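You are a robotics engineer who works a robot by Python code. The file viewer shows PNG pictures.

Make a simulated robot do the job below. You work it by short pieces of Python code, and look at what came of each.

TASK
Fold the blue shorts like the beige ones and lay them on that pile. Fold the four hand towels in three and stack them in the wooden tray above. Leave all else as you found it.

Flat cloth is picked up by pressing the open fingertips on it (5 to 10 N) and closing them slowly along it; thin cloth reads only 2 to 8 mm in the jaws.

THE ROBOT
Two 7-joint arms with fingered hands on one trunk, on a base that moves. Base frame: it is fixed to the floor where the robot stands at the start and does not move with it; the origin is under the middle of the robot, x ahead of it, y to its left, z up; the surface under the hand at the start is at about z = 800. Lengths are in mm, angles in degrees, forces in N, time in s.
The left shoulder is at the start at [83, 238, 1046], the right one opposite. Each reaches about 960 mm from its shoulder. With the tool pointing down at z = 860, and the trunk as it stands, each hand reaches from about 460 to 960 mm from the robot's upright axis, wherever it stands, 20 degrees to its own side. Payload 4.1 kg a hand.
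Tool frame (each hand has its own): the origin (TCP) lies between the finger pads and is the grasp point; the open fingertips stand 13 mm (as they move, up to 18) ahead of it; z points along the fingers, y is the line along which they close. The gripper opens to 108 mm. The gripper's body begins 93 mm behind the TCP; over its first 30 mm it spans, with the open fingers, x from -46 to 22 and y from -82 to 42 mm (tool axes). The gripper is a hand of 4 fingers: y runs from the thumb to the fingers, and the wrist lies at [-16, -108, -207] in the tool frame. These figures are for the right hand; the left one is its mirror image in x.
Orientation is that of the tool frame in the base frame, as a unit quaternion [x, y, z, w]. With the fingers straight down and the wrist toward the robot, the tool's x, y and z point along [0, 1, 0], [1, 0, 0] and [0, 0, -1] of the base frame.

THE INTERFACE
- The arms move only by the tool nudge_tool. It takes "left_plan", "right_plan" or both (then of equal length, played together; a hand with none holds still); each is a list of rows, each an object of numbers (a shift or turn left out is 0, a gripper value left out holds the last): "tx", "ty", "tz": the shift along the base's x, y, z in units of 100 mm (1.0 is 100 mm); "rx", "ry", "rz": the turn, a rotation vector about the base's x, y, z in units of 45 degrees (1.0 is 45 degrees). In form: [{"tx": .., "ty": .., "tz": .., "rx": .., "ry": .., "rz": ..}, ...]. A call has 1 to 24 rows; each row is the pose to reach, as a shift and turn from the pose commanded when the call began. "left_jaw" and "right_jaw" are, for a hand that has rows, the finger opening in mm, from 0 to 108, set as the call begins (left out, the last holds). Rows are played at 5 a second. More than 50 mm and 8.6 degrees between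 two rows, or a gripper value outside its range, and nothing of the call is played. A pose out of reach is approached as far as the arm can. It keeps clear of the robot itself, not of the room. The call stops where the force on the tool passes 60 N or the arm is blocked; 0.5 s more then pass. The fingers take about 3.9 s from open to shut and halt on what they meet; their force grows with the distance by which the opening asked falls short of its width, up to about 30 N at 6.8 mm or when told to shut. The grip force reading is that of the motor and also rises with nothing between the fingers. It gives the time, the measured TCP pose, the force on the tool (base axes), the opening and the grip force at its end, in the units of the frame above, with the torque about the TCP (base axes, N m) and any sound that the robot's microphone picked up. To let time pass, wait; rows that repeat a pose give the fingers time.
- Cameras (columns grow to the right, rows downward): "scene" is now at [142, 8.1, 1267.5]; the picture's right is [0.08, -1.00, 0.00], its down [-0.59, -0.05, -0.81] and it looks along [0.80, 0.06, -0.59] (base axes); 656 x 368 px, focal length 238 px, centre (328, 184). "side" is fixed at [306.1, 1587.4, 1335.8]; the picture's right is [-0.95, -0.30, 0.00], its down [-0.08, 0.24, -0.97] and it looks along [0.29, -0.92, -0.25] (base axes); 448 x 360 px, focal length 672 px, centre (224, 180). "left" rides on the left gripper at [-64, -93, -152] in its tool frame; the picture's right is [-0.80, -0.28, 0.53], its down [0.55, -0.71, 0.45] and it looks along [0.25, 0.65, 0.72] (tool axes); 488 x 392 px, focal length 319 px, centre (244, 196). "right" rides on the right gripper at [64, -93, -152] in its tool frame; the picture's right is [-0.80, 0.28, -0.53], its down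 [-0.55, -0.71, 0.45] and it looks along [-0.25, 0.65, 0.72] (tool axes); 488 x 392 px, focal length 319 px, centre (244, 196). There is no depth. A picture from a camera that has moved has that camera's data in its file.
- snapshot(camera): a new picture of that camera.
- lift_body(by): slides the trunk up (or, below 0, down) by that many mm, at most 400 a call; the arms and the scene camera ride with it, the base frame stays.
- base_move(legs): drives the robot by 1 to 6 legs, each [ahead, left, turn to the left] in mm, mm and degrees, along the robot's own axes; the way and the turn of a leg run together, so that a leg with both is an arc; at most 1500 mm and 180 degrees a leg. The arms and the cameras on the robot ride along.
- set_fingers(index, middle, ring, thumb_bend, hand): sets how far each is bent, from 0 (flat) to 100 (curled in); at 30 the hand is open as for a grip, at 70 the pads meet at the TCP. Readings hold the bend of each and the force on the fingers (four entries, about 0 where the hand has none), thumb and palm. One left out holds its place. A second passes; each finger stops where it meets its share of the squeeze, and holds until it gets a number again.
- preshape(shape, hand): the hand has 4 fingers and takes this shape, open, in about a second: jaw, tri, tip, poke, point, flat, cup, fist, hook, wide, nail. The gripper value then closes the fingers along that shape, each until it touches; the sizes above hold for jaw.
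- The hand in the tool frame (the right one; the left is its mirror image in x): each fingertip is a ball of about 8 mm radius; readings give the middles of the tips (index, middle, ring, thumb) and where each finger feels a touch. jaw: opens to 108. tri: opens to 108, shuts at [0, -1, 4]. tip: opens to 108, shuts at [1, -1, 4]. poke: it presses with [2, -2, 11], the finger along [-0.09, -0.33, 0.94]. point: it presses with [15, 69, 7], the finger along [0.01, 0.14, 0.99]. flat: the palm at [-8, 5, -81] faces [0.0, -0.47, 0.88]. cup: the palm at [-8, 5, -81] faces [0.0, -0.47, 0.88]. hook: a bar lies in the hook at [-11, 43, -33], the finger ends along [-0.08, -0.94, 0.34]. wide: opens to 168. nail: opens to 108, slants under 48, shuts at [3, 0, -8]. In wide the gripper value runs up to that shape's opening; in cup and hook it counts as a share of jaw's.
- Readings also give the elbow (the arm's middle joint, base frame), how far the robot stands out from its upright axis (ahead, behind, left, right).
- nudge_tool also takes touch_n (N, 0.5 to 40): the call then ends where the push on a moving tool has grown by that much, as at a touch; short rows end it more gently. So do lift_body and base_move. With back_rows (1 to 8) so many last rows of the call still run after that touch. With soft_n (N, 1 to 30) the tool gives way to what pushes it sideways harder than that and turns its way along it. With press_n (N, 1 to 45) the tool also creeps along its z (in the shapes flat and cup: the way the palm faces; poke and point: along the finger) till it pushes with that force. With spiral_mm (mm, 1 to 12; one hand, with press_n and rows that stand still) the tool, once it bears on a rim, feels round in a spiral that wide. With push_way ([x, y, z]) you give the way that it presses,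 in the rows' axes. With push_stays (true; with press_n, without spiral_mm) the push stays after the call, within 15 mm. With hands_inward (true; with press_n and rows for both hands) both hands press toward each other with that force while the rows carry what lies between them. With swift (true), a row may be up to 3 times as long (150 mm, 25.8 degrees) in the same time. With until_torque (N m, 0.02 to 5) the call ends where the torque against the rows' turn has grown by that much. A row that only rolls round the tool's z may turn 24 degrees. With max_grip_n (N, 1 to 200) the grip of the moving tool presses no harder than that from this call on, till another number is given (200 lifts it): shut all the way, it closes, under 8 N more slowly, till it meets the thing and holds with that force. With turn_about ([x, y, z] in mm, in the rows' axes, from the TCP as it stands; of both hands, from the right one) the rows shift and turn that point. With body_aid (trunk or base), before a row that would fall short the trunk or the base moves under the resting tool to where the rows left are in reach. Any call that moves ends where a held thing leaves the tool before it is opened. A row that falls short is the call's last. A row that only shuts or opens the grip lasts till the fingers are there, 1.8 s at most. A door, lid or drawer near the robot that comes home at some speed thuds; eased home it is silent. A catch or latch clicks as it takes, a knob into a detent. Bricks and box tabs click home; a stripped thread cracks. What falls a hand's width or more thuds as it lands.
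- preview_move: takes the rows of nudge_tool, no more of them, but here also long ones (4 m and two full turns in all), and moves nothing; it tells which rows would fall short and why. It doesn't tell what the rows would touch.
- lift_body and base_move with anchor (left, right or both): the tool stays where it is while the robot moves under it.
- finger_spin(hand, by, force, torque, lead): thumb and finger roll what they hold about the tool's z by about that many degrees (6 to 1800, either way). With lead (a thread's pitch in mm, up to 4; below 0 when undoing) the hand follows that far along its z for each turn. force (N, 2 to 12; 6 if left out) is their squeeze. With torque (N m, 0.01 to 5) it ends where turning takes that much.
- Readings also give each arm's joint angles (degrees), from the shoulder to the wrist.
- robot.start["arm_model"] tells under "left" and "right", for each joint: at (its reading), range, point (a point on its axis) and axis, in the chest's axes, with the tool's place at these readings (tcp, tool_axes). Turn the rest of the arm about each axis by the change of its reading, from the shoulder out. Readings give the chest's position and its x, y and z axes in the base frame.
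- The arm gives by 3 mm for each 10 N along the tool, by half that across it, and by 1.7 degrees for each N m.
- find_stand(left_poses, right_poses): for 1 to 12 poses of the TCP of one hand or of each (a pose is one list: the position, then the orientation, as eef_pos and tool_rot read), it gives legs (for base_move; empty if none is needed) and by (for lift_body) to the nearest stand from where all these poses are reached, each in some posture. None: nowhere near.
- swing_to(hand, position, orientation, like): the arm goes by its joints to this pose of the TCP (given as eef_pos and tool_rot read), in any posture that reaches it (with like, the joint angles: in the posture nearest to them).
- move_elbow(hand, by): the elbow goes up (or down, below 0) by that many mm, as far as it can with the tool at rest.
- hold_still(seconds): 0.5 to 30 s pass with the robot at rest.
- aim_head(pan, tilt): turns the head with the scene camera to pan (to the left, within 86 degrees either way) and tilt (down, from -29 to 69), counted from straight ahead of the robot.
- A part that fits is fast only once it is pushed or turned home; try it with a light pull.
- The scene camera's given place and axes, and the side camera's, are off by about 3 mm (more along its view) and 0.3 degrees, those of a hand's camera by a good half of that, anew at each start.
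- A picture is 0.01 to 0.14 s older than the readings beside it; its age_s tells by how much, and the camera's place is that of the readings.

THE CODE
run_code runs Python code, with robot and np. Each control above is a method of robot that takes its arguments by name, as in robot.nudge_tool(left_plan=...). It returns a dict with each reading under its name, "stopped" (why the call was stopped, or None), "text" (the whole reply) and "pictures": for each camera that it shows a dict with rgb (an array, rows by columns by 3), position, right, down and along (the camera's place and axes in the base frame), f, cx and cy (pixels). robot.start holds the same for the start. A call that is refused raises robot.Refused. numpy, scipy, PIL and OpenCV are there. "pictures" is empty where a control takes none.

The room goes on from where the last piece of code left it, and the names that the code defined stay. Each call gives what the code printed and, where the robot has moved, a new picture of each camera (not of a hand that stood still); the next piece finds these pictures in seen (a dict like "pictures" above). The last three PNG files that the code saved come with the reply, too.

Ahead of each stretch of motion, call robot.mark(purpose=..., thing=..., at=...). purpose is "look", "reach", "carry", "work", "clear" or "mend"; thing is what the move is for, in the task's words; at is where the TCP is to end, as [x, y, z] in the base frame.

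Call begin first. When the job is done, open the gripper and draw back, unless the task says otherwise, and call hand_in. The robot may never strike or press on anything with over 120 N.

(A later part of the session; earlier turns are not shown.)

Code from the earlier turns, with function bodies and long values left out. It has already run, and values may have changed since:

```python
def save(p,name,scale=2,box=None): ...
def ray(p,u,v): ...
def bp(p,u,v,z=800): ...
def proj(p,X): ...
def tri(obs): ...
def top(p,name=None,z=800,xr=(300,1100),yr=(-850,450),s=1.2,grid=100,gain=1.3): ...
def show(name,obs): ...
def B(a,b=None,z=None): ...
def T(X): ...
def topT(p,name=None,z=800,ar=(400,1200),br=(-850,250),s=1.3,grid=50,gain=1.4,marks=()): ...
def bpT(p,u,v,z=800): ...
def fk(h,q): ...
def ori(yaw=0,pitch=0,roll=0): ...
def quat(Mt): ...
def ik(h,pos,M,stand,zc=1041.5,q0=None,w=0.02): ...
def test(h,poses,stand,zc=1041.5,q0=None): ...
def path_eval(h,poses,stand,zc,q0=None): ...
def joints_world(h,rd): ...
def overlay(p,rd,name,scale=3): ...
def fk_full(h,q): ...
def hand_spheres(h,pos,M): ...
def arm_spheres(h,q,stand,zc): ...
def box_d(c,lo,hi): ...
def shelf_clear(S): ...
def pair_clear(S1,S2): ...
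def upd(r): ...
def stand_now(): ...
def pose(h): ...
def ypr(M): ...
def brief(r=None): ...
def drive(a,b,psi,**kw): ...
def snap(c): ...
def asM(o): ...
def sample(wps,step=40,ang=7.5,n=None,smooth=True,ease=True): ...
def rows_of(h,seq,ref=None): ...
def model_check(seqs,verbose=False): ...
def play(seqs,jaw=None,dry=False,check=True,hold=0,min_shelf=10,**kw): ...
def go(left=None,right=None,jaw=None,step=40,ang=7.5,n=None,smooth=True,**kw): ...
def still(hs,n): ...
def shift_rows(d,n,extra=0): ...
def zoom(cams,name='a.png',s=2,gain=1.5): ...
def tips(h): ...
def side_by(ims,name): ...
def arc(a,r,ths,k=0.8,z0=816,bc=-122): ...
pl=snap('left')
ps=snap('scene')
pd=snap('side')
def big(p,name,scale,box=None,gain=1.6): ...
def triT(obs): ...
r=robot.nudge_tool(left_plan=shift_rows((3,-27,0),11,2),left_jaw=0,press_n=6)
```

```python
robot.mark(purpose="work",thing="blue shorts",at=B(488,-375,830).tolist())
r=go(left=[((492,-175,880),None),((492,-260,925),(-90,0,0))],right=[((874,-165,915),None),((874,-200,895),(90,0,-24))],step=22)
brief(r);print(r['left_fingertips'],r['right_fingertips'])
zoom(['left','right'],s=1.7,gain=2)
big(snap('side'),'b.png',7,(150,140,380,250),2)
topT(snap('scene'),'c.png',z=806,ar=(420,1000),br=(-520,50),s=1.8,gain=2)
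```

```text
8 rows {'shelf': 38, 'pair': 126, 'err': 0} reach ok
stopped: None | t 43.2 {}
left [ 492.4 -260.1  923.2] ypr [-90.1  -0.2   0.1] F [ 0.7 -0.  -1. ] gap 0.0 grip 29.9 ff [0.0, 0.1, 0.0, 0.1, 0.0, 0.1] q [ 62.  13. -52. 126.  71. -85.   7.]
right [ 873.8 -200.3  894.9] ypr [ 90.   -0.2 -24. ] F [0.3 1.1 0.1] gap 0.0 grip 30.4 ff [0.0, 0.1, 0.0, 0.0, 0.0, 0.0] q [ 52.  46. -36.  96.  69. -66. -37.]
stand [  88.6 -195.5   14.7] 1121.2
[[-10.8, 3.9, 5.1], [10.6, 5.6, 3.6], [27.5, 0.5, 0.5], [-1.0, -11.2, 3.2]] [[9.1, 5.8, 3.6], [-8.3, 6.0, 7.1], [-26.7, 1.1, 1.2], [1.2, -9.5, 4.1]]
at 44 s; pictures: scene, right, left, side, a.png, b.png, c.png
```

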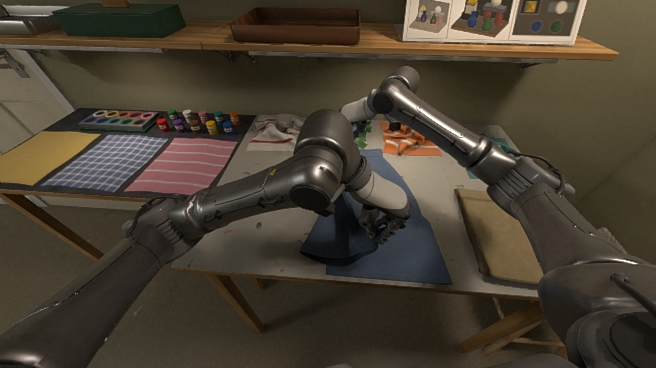

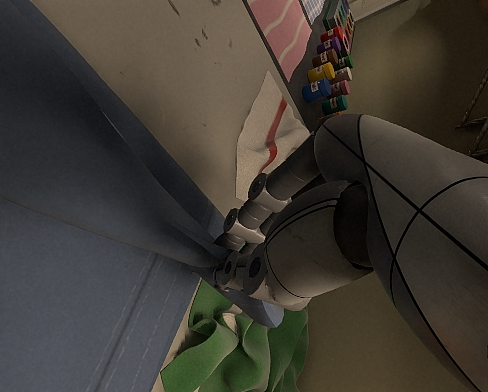

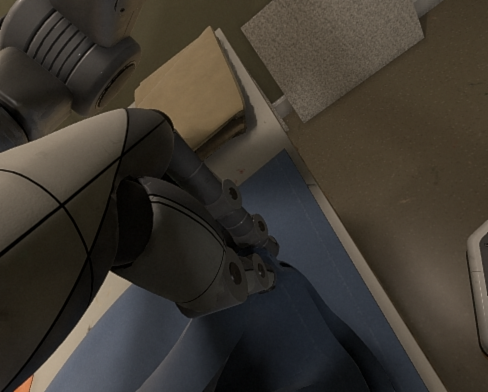

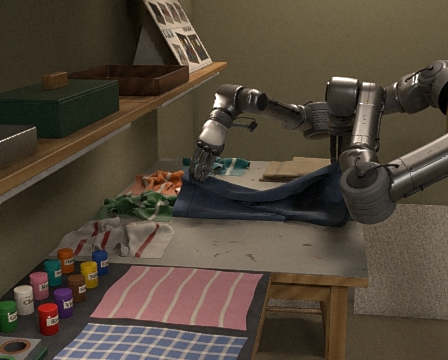

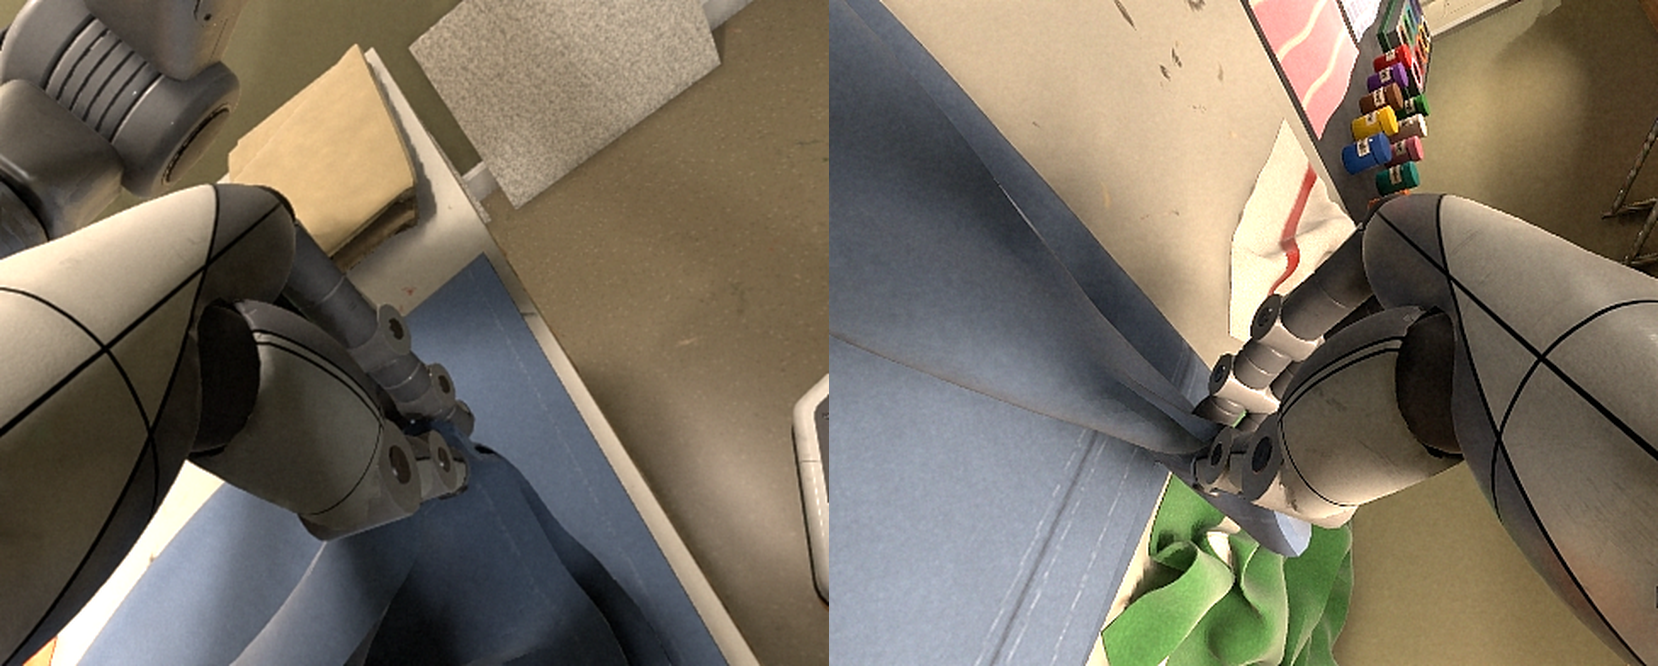

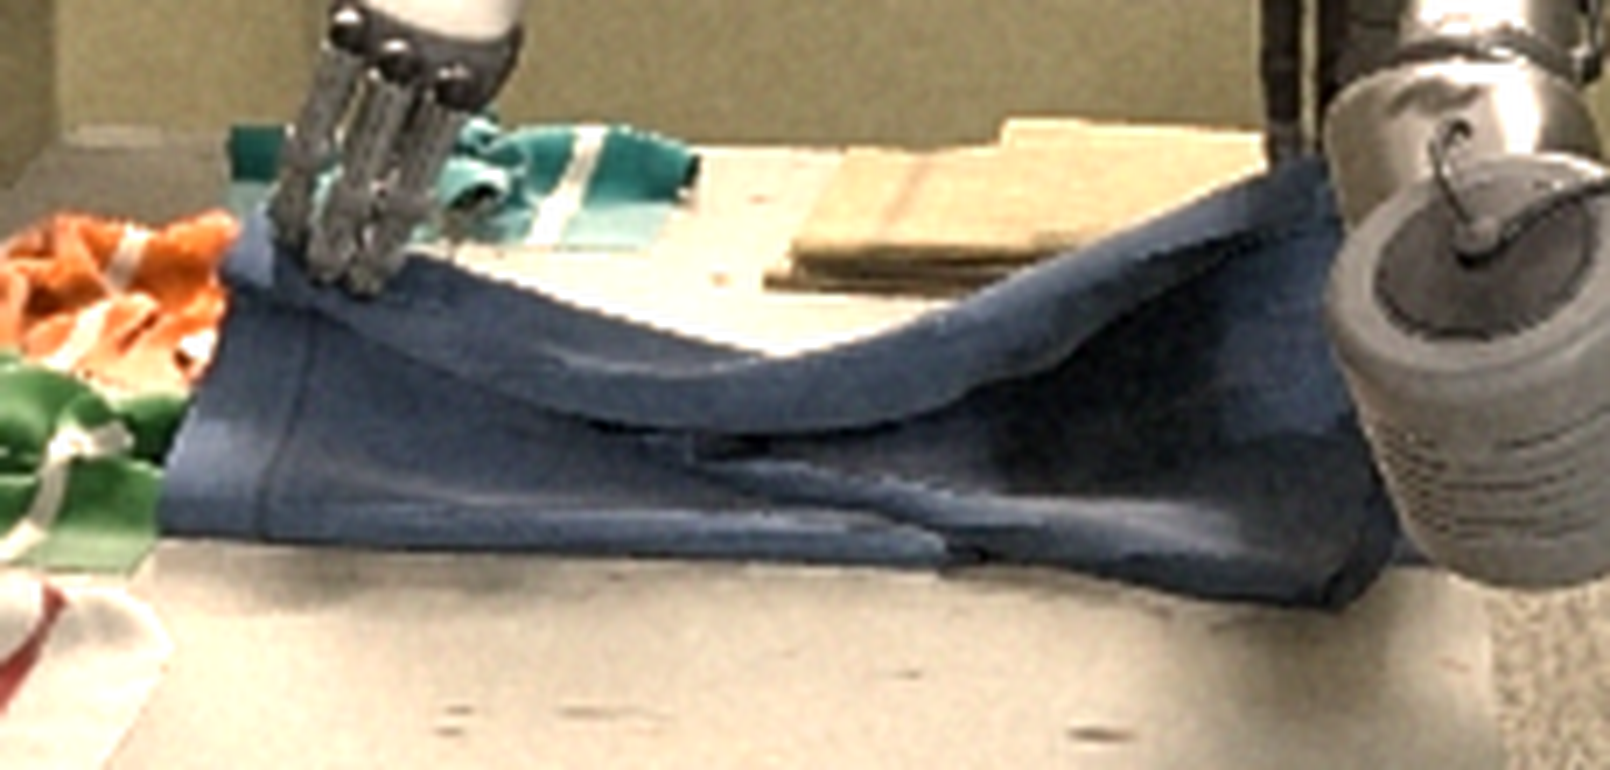

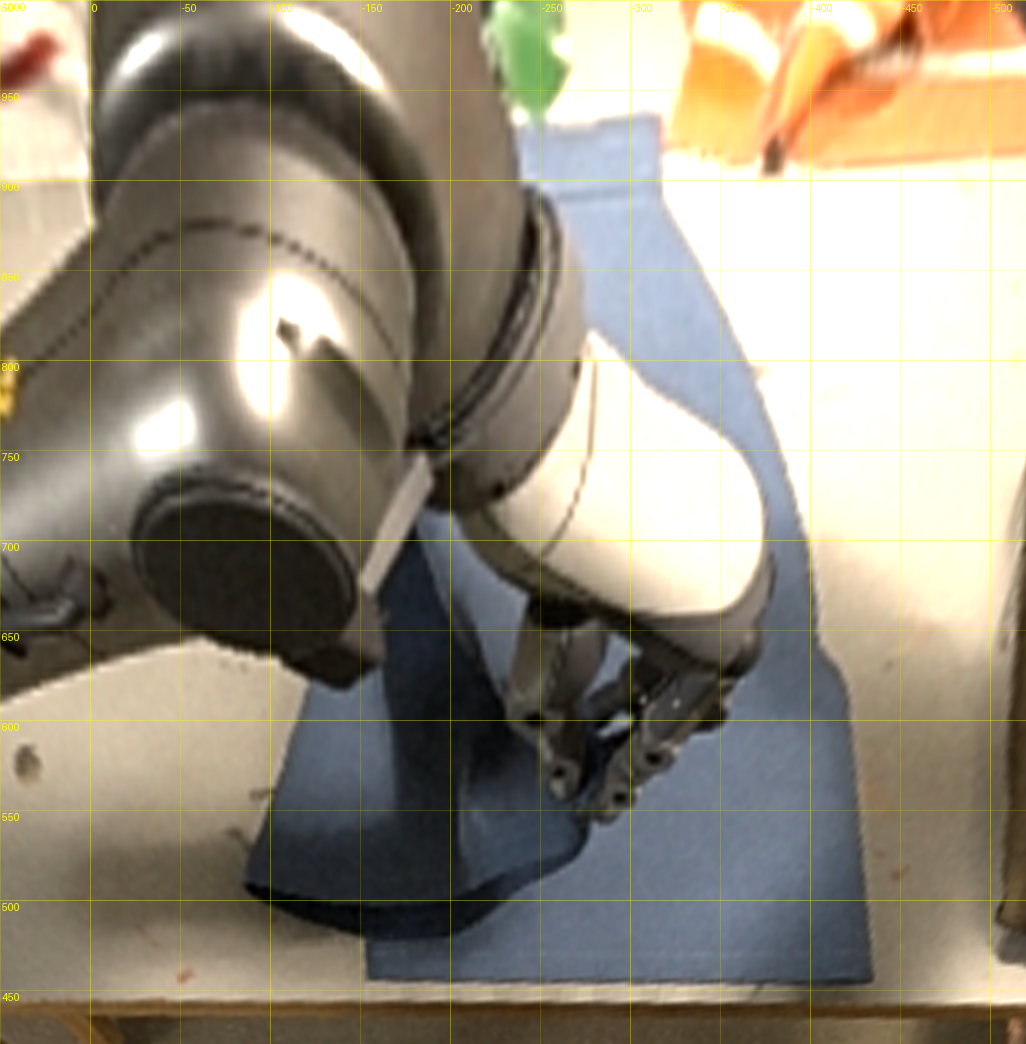

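```python
r=go(left=[((482,-335,885),None),((474,-372,836),None)],right=[((876,-232,865),(90,0,-18)),((878,-252,832),(90,0,-12))],step=20)
brief(r);print(r['left_fingertips'],r['right_fingertips'])
zoom(['left','right'],s=1.7,gain=2)
big(snap('side'),'b.png',7,(150,140,380,250),2)
topT(snap('scene'),'c.png',z=810,ar=(420,1000),br=(-520,50),s=1.8,gain=1.7)
```

```text
8 rows {'shelf': 31, 'pair': 57, 'err': 0} reach ok
stopped: None | t 45.9 {}
left [ 475.  -372.6  835.7] ypr [-90.1  -0.2   0. ] F [4.3 0.6 0.7] gap 0.0 grip 29.9 ff [0.0, 0.1, 0.1, 0.1, 0.1, 0.0] q [ 64.   2. -71. 114.  58. -71.  11.]
right [ 877.  -252.1  832.3] ypr [ 89.7   0.3 -12. ] F [-1.6  1.3  2. ] gap 0.0 grip 29.3 ff [0.1, 0.0, 0.1, 0.1, 0.0, 0.0] q [ 51.  46. -35.  84.  82. -69. -46.]
stand [  88.6 -195.5   14.7] 1122.0
[[-10.8, 3.9, 5.1], [10.6, 5.6, 3.6], [27.5, 0.5, 0.5], [-1.5, -11.2, 4.9]] [[9.1, 5.8, 3.6], [-8.3, 6.0, 7.1], [-26.7, 1.1, 1.2], [1.2, -9.5, 4.1]]
at 46 s; pictures: scene, right, left, side, a.png, b.png, c.png
```

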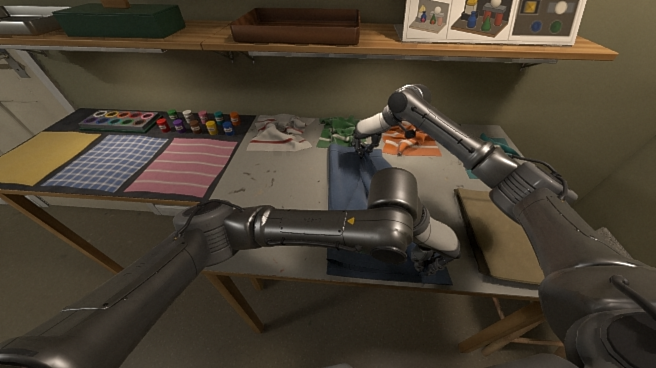

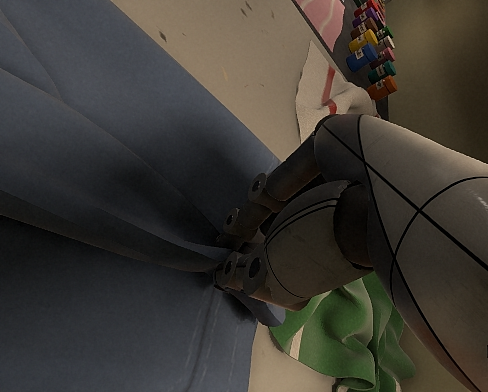

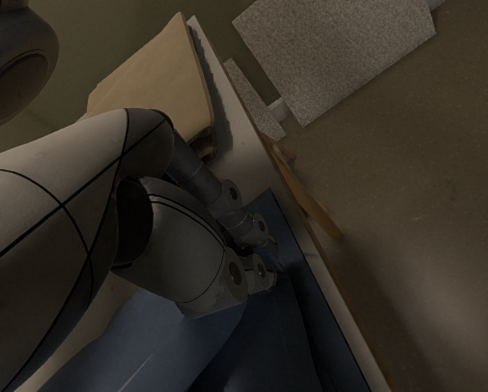

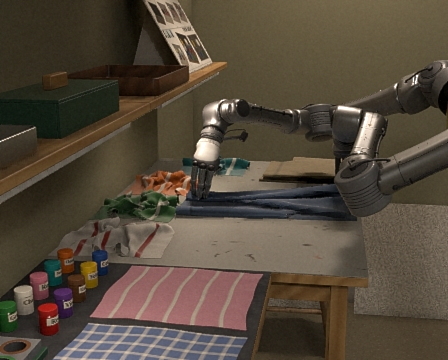

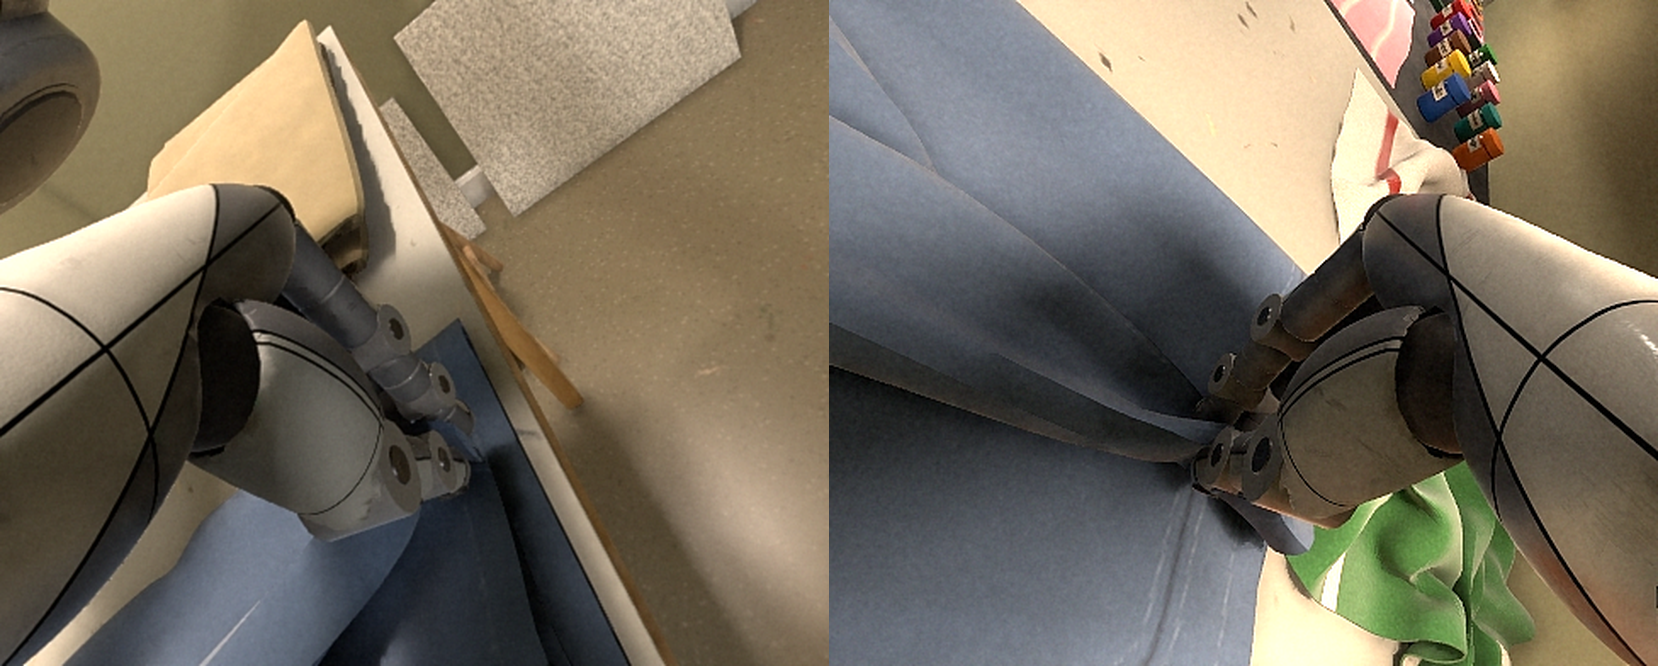

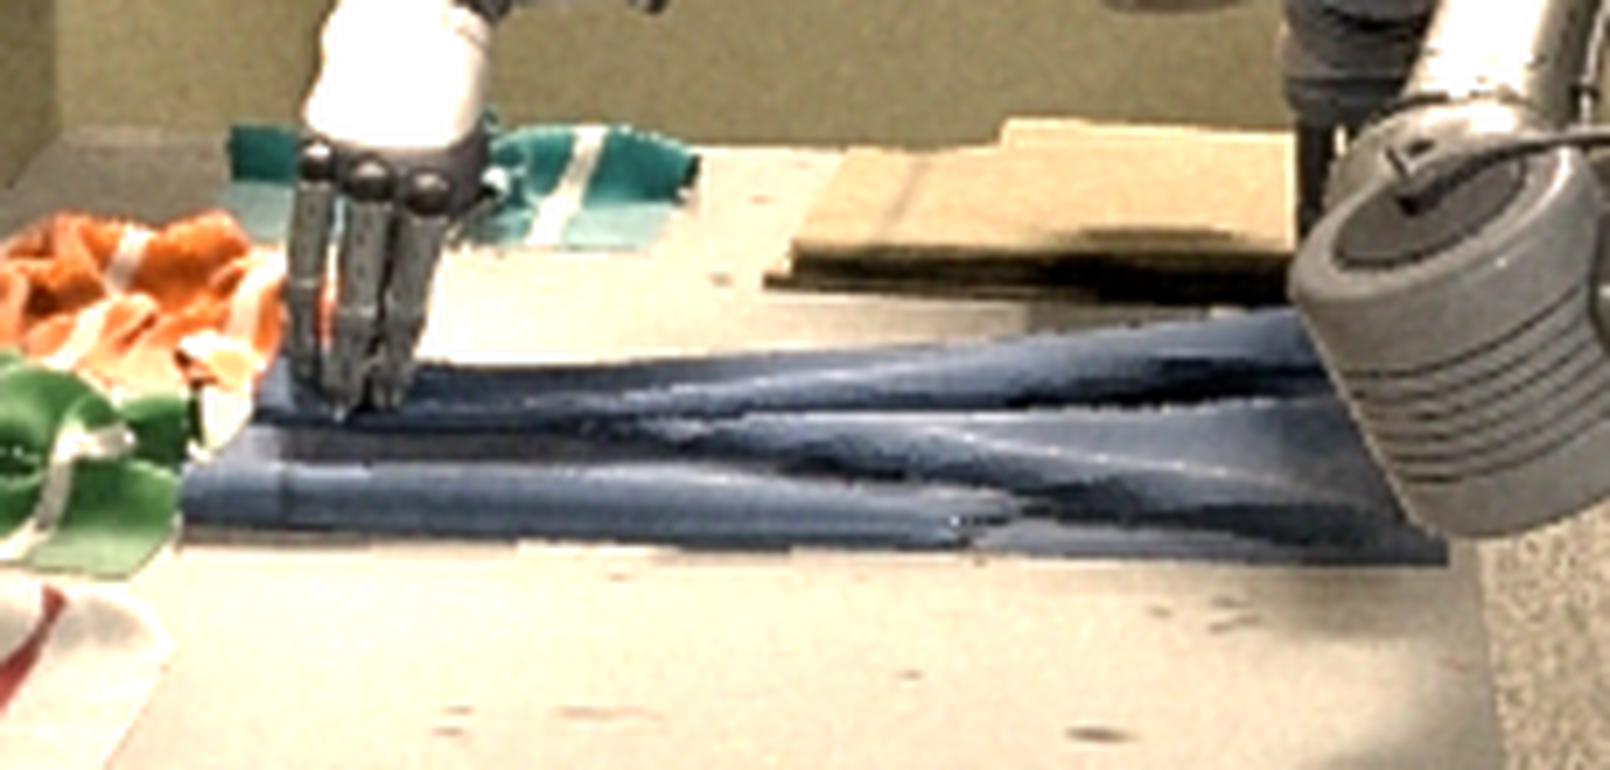

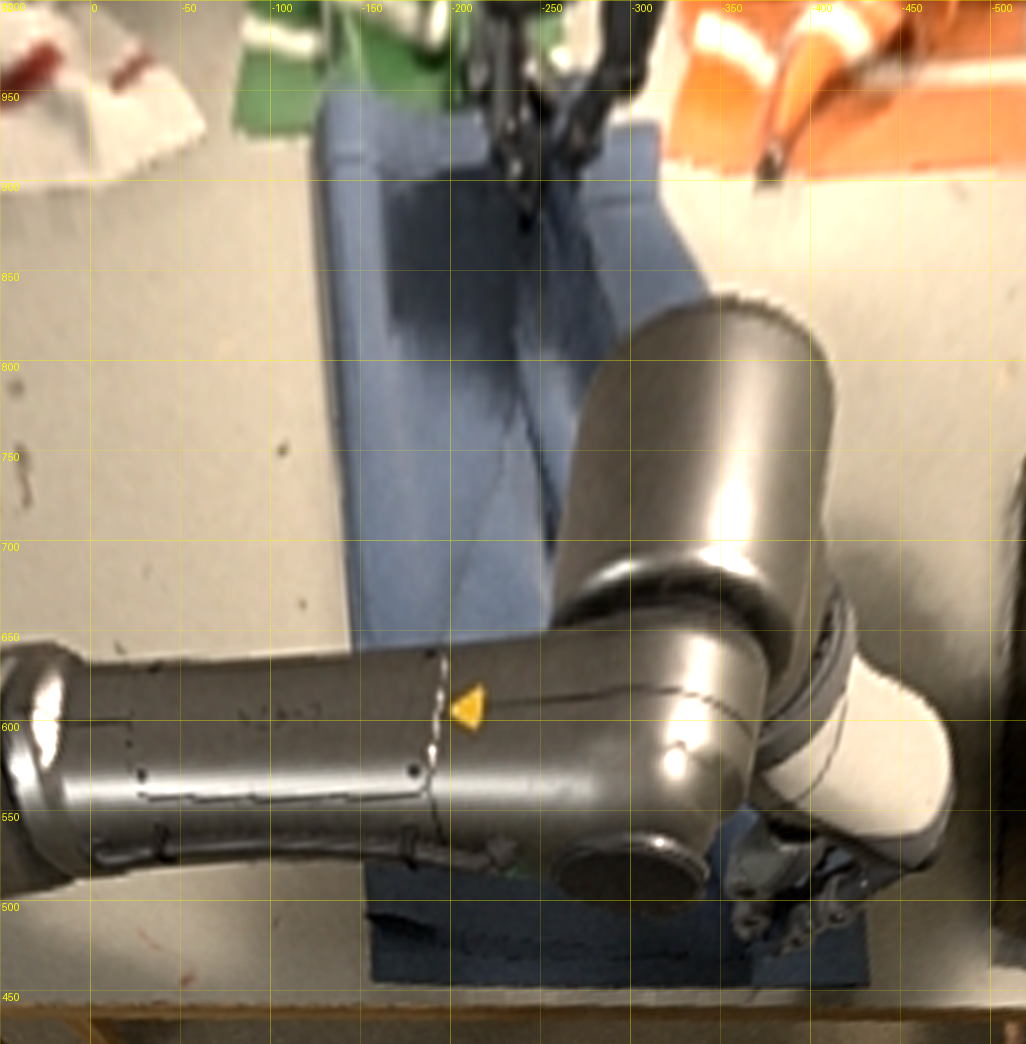

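```python
robot.mark(purpose="clear",thing="blue shorts",at=B(475,-445,880).tolist())
r=go(left=[((475,-382,829),None),((475,-398,828),None),((475,-448,829),None),((478,-462,870),None)],right=[((877,-262,828),None),((877,-280,827),None),((877,-328,828),None),((868,-345,868),(90,0,-22))],jaw=40,step=10)
brief(r)
zoom(['left','right'],s=1.7,gain=2)
big(snap('side'),'b.png',7,(150,140,380,250),2)
topT(snap('scene'),'c.png',z=810,ar=(420,1000),br=(-520,50),s=1.8,gain=1.7)
```

```text
13 rows {'shelf': 40, 'pair': 28, 'err': 0} reach ok
stopped: None | t 49.1 {}
left [ 476.8 -461.8  869.9] ypr [-90.1  -0.2   0. ] F [-0.9 -1.8 -0.7] gap 40.9 grip 0.0 ff [0.0, 0.1, 0.1, 0.0, 0.1, 0.1] q [ 87.  -4. -79. 102.  68. -53.  21.]
right [ 869.6 -345.2  867.8] ypr [ 90.1  -0.2 -22.1] F [0.2 2.4 1.9] gap 40.1 grip 0.2 ff [0.0, 0.0, 0.1, 0.0, 0.0, 0.0] q [ 42.  58. -28.  96.  82. -65. -51.]
stand [  88.6 -195.6   14.7] 1121.6
at 49 s; pictures: scene, right, left, side, a.png, b.png, c.png
```

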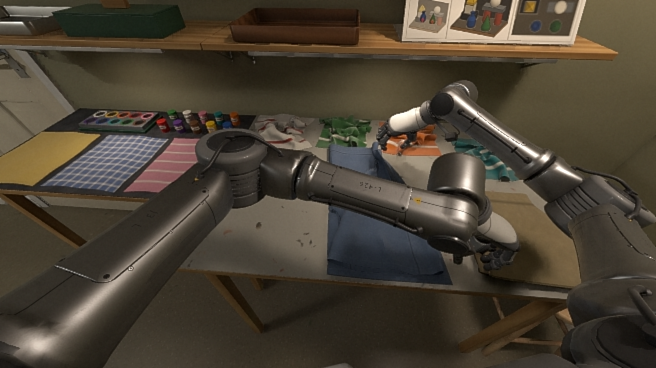

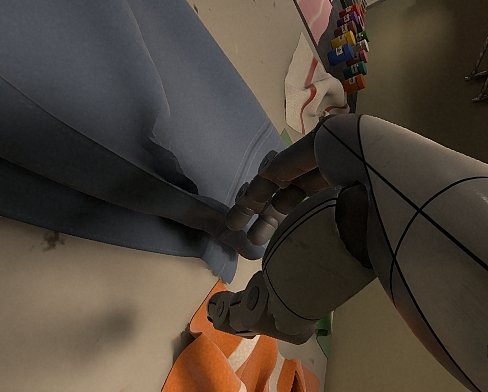

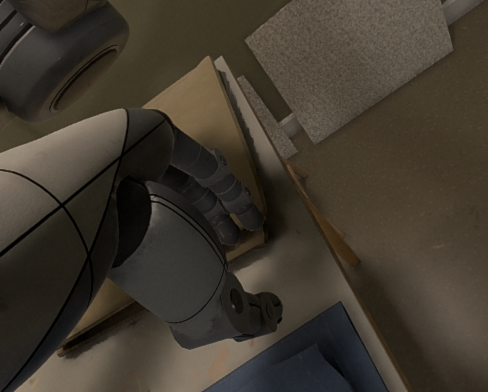

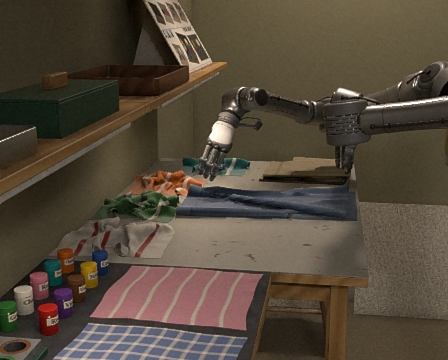

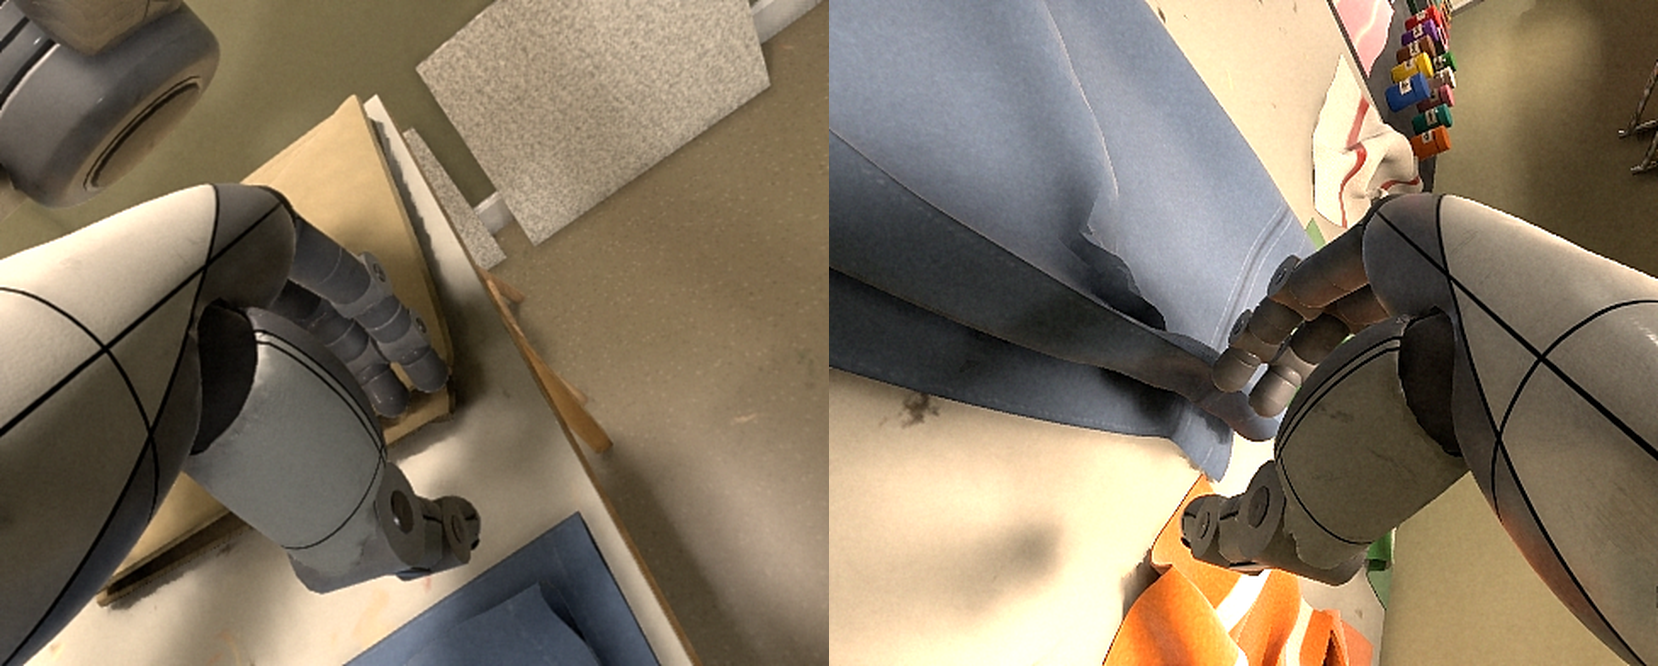

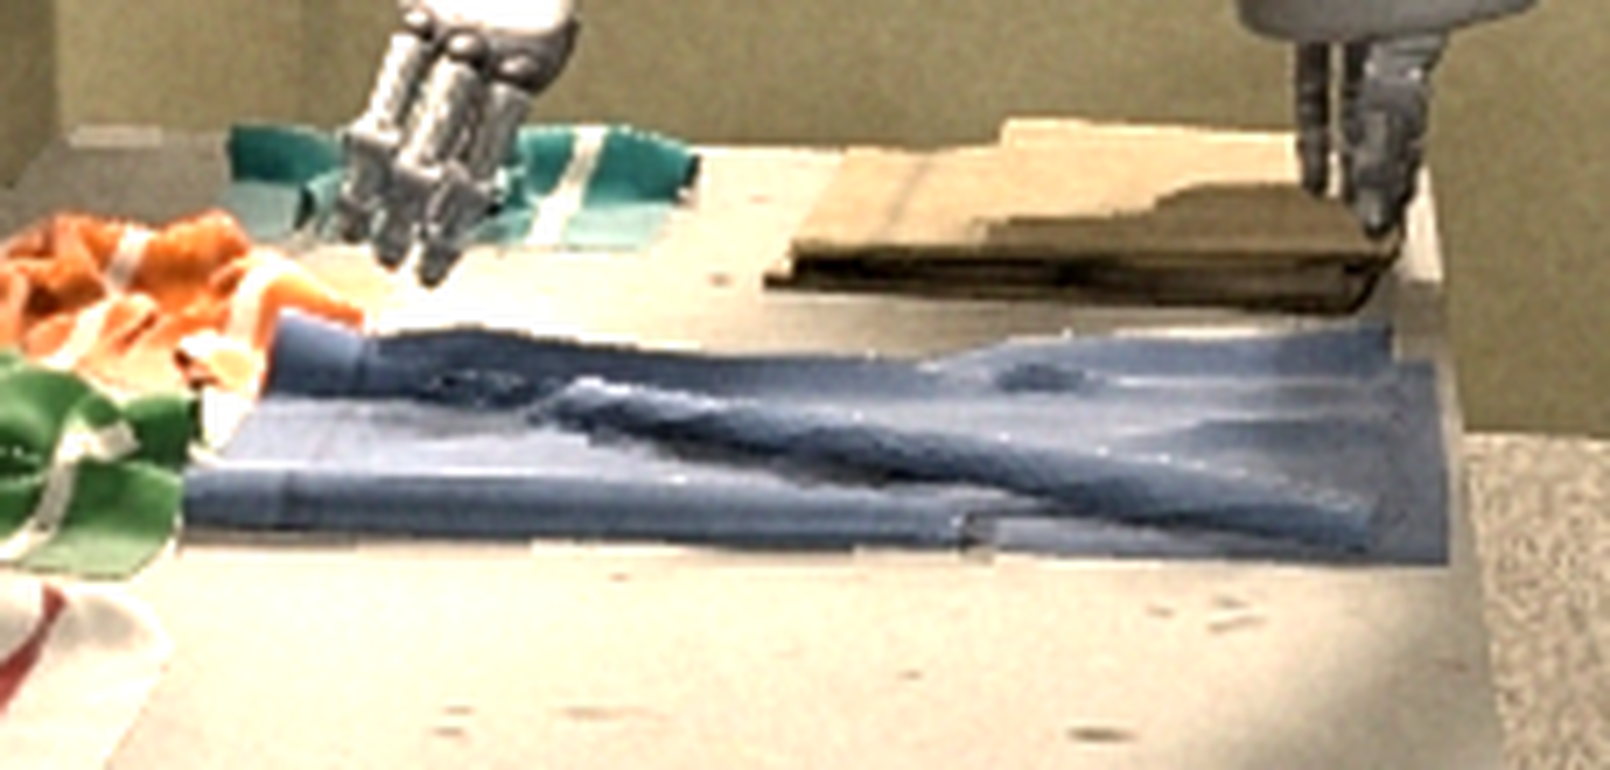

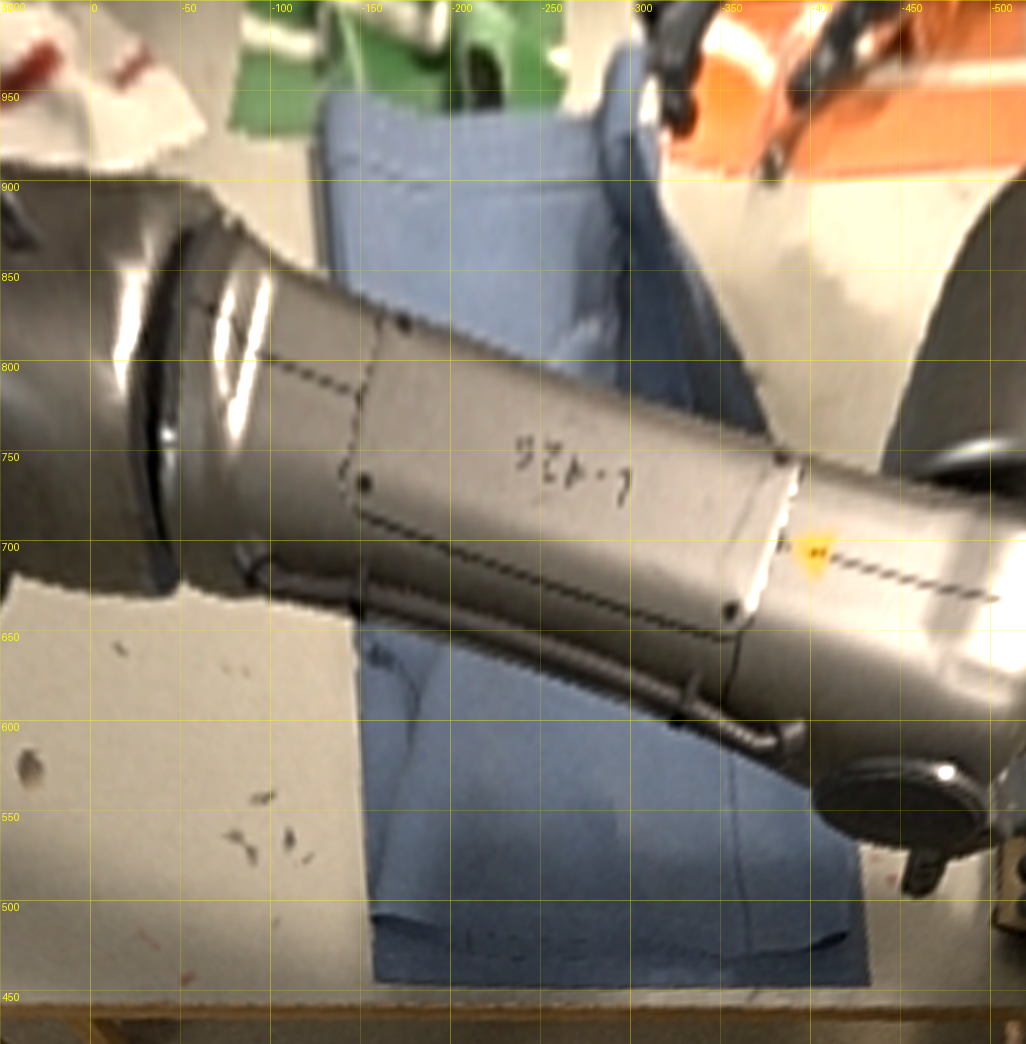

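```python
robot.mark(purpose="clear",thing="blue shorts",at=B(600,-30,930).tolist())
r=go(left=[((490,-400,920),(-85,0,0)),((600,-30,930),(-45,0,0))],jaw=60)
brief(r)
ps=snap('scene');pl=snap('left');pr=snap('right');pd=snap('side')
kw=dict(z=812,ar=(420,1000),br=(-480,-80),s=1.6,gain=1.8)
side_by([topT(ps,**kw),topT(pl,**kw),topT(pr,**kw)],'c.png')
zoom(['left','right'],s=1.7,gain=2)
big(ps,'b.png',7,(300,130,480,295),1.8)
```

```text
12 rows {'shelf': 51, 'pair': 62, 'err': 0} reach ok
stopped: None | t 51.9 {}
left [599.8 -29.5 929.9] ypr [-45.2  -0.1  -0.1] F [ 1.2 -1.7 -0.1] gap 58.2 grip 0.1 ff [0.0, 0.1, 0.0, 0.0, 0.0, 0.0] q [ 75.  57. -71. 131.  66. -56.  37.]
right [ 869.4 -344.8  867.8] ypr [ 90.1  -0.2 -22. ] F [-0.   1.1  0.4] gap 40.1 grip 0.0 ff [0.0, 0.1, 0.0, 0.1, 0.0, 0.1] q [ 42.  58. -28.  96.  82. -65. -51.]
stand [  88.6 -195.6   14.7] 1121.0
at 52 s; pictures: scene, left, side, c.png, a.png, b.png
```

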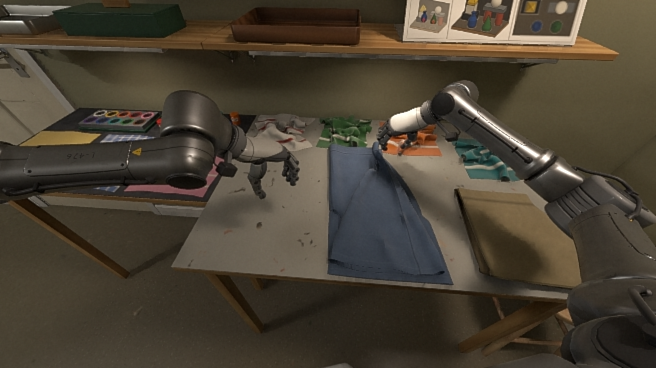

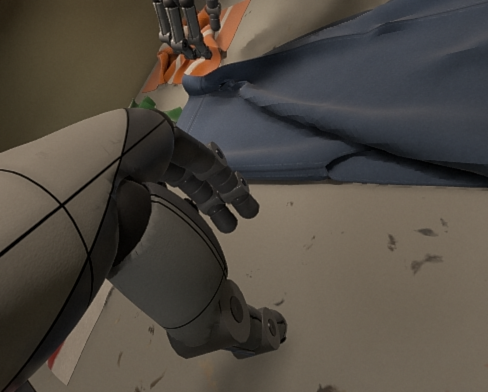

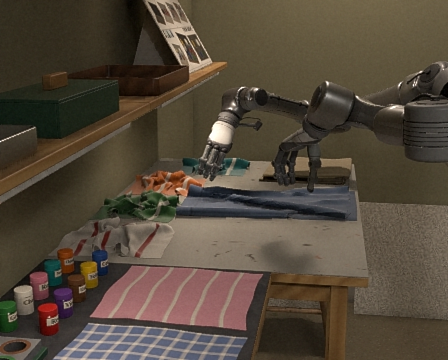

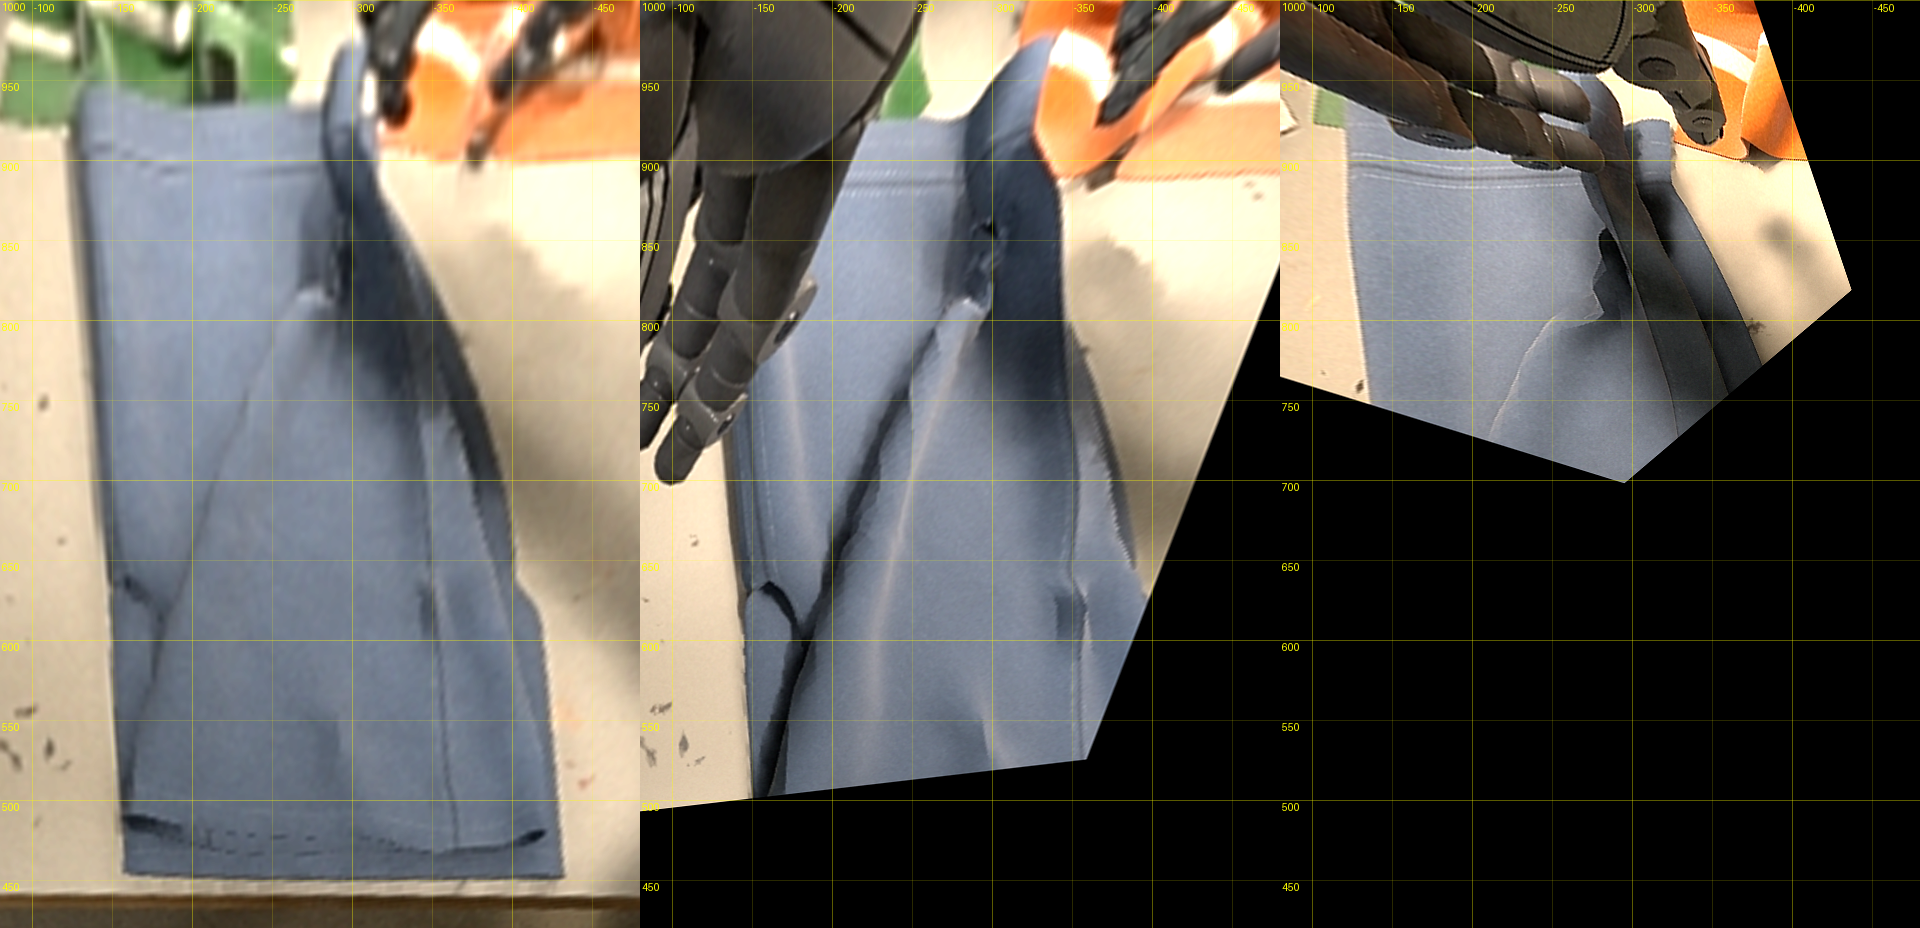

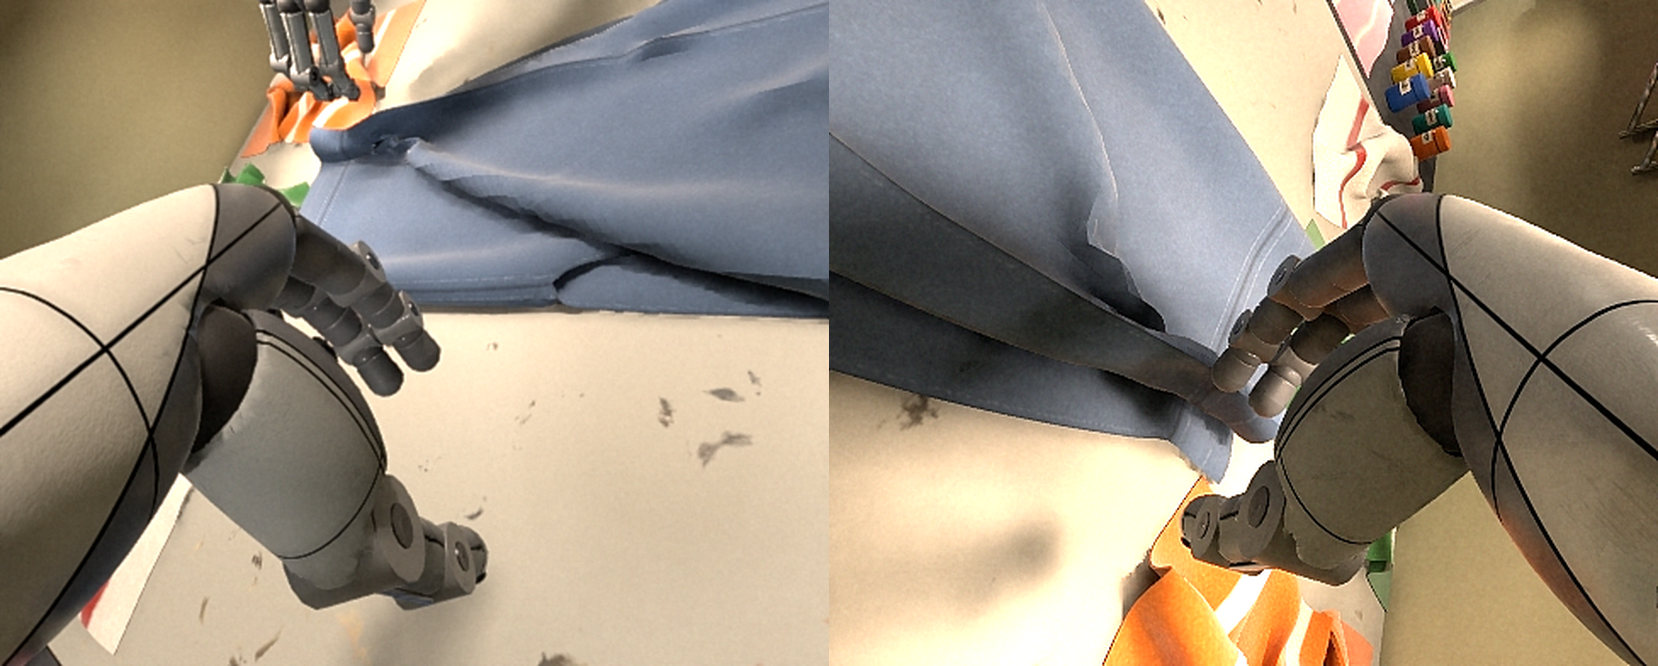

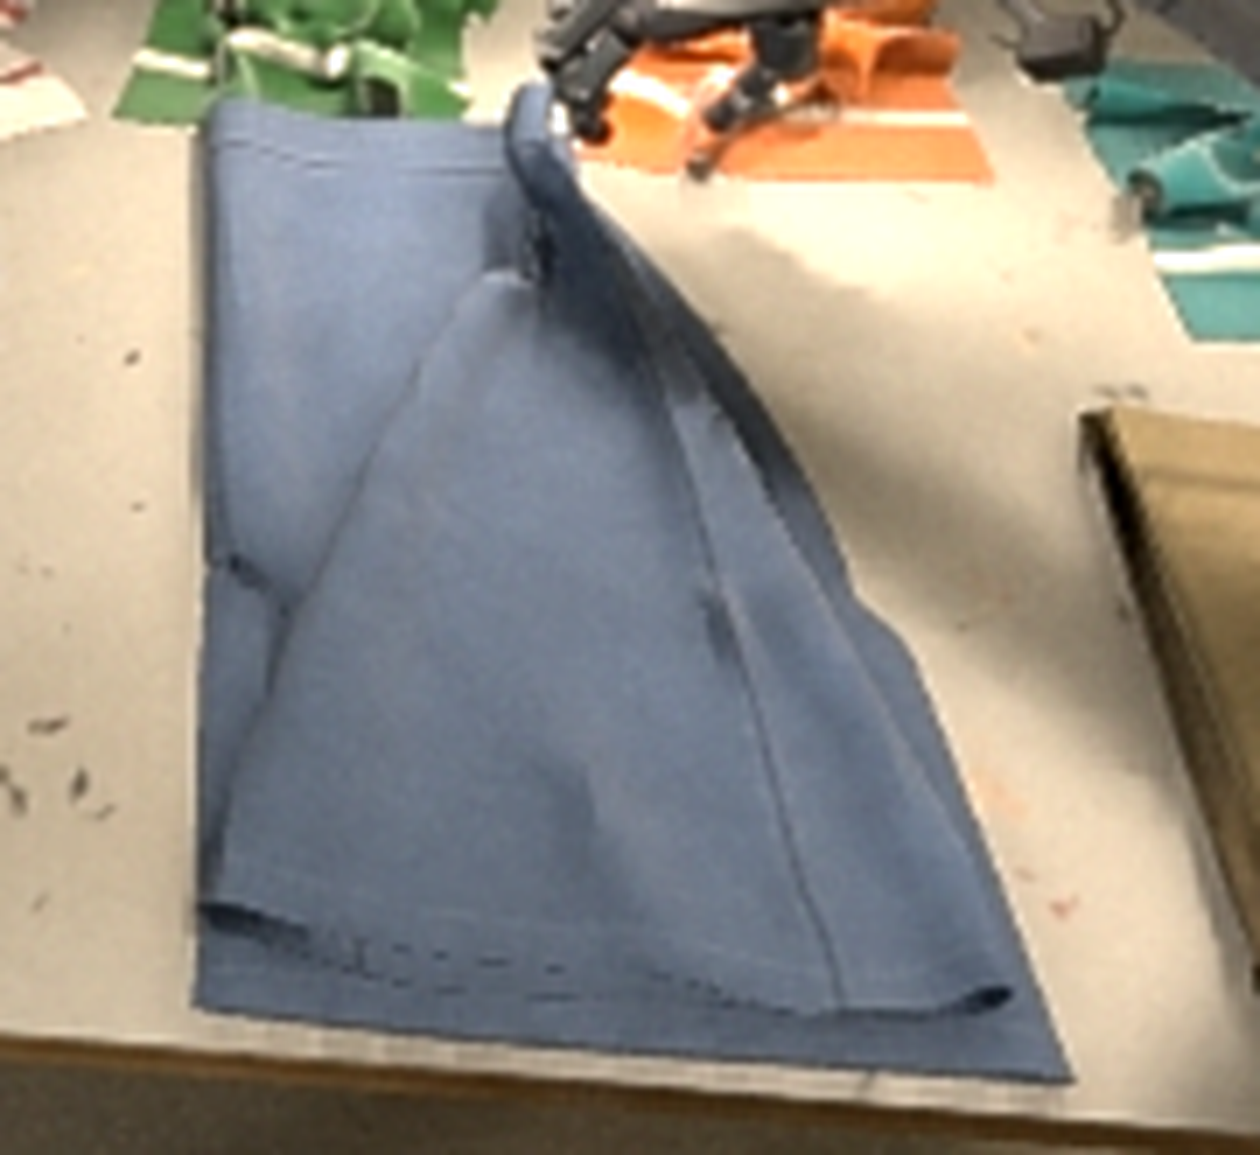

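```python
robot.mark(purpose="mend",thing="blue shorts",at=B(508,-361,822).tolist())
r=go(left=[((520,-300,885),(-80,0,0)),((508,-360,836),(-90,0,0))],right=[((872,-312,872),(90,0,-18)),((876,-298,845),(90,0,-10))],jaw=dict(left=54,right=42))
brief(r)
kw=dict(z=815,s=4,grid=20,gain=2.2)
side_by([topT(snap('left'),ar=(430,630),br=(-460,-260),marks=tips('left'),**kw),topT(snap('right'),ar=(760,960),br=(-400,-200),marks=tips('right'),**kw)],'b.png')
zoom(['left','right'],s=1.7,gain=2.2)
```

```text
10 rows {'shelf': 22, 'pair': 90, 'err': 0} reach ok
stopped: None | t 54.4 {}
left [ 507.8 -360.5  836.8] ypr [-89.7   0.2  -0.2] F [-0.4 -1.3 -0.2] gap 53.8 grip 0.1 ff [0.0, 0.0, 0.0, 0.1, 0.1, 0.0] q [ 82.  10. -82. 111.  68. -49.  16.]
right [ 875.4 -298.1  845.5] ypr [ 90.1   0.1 -10. ] F [0.4 2.2 0.9] gap 42.2 grip 0.0 ff [0.0, 0.1, 0.0, 0.0, 0.2, 0.0] q [ 50.  50. -32.  83.  87. -73. -50.]
stand [  88.6 -195.6   14.7] 1120.0
at 54 s; pictures: scene, right, left, side, b.png, a.png
```

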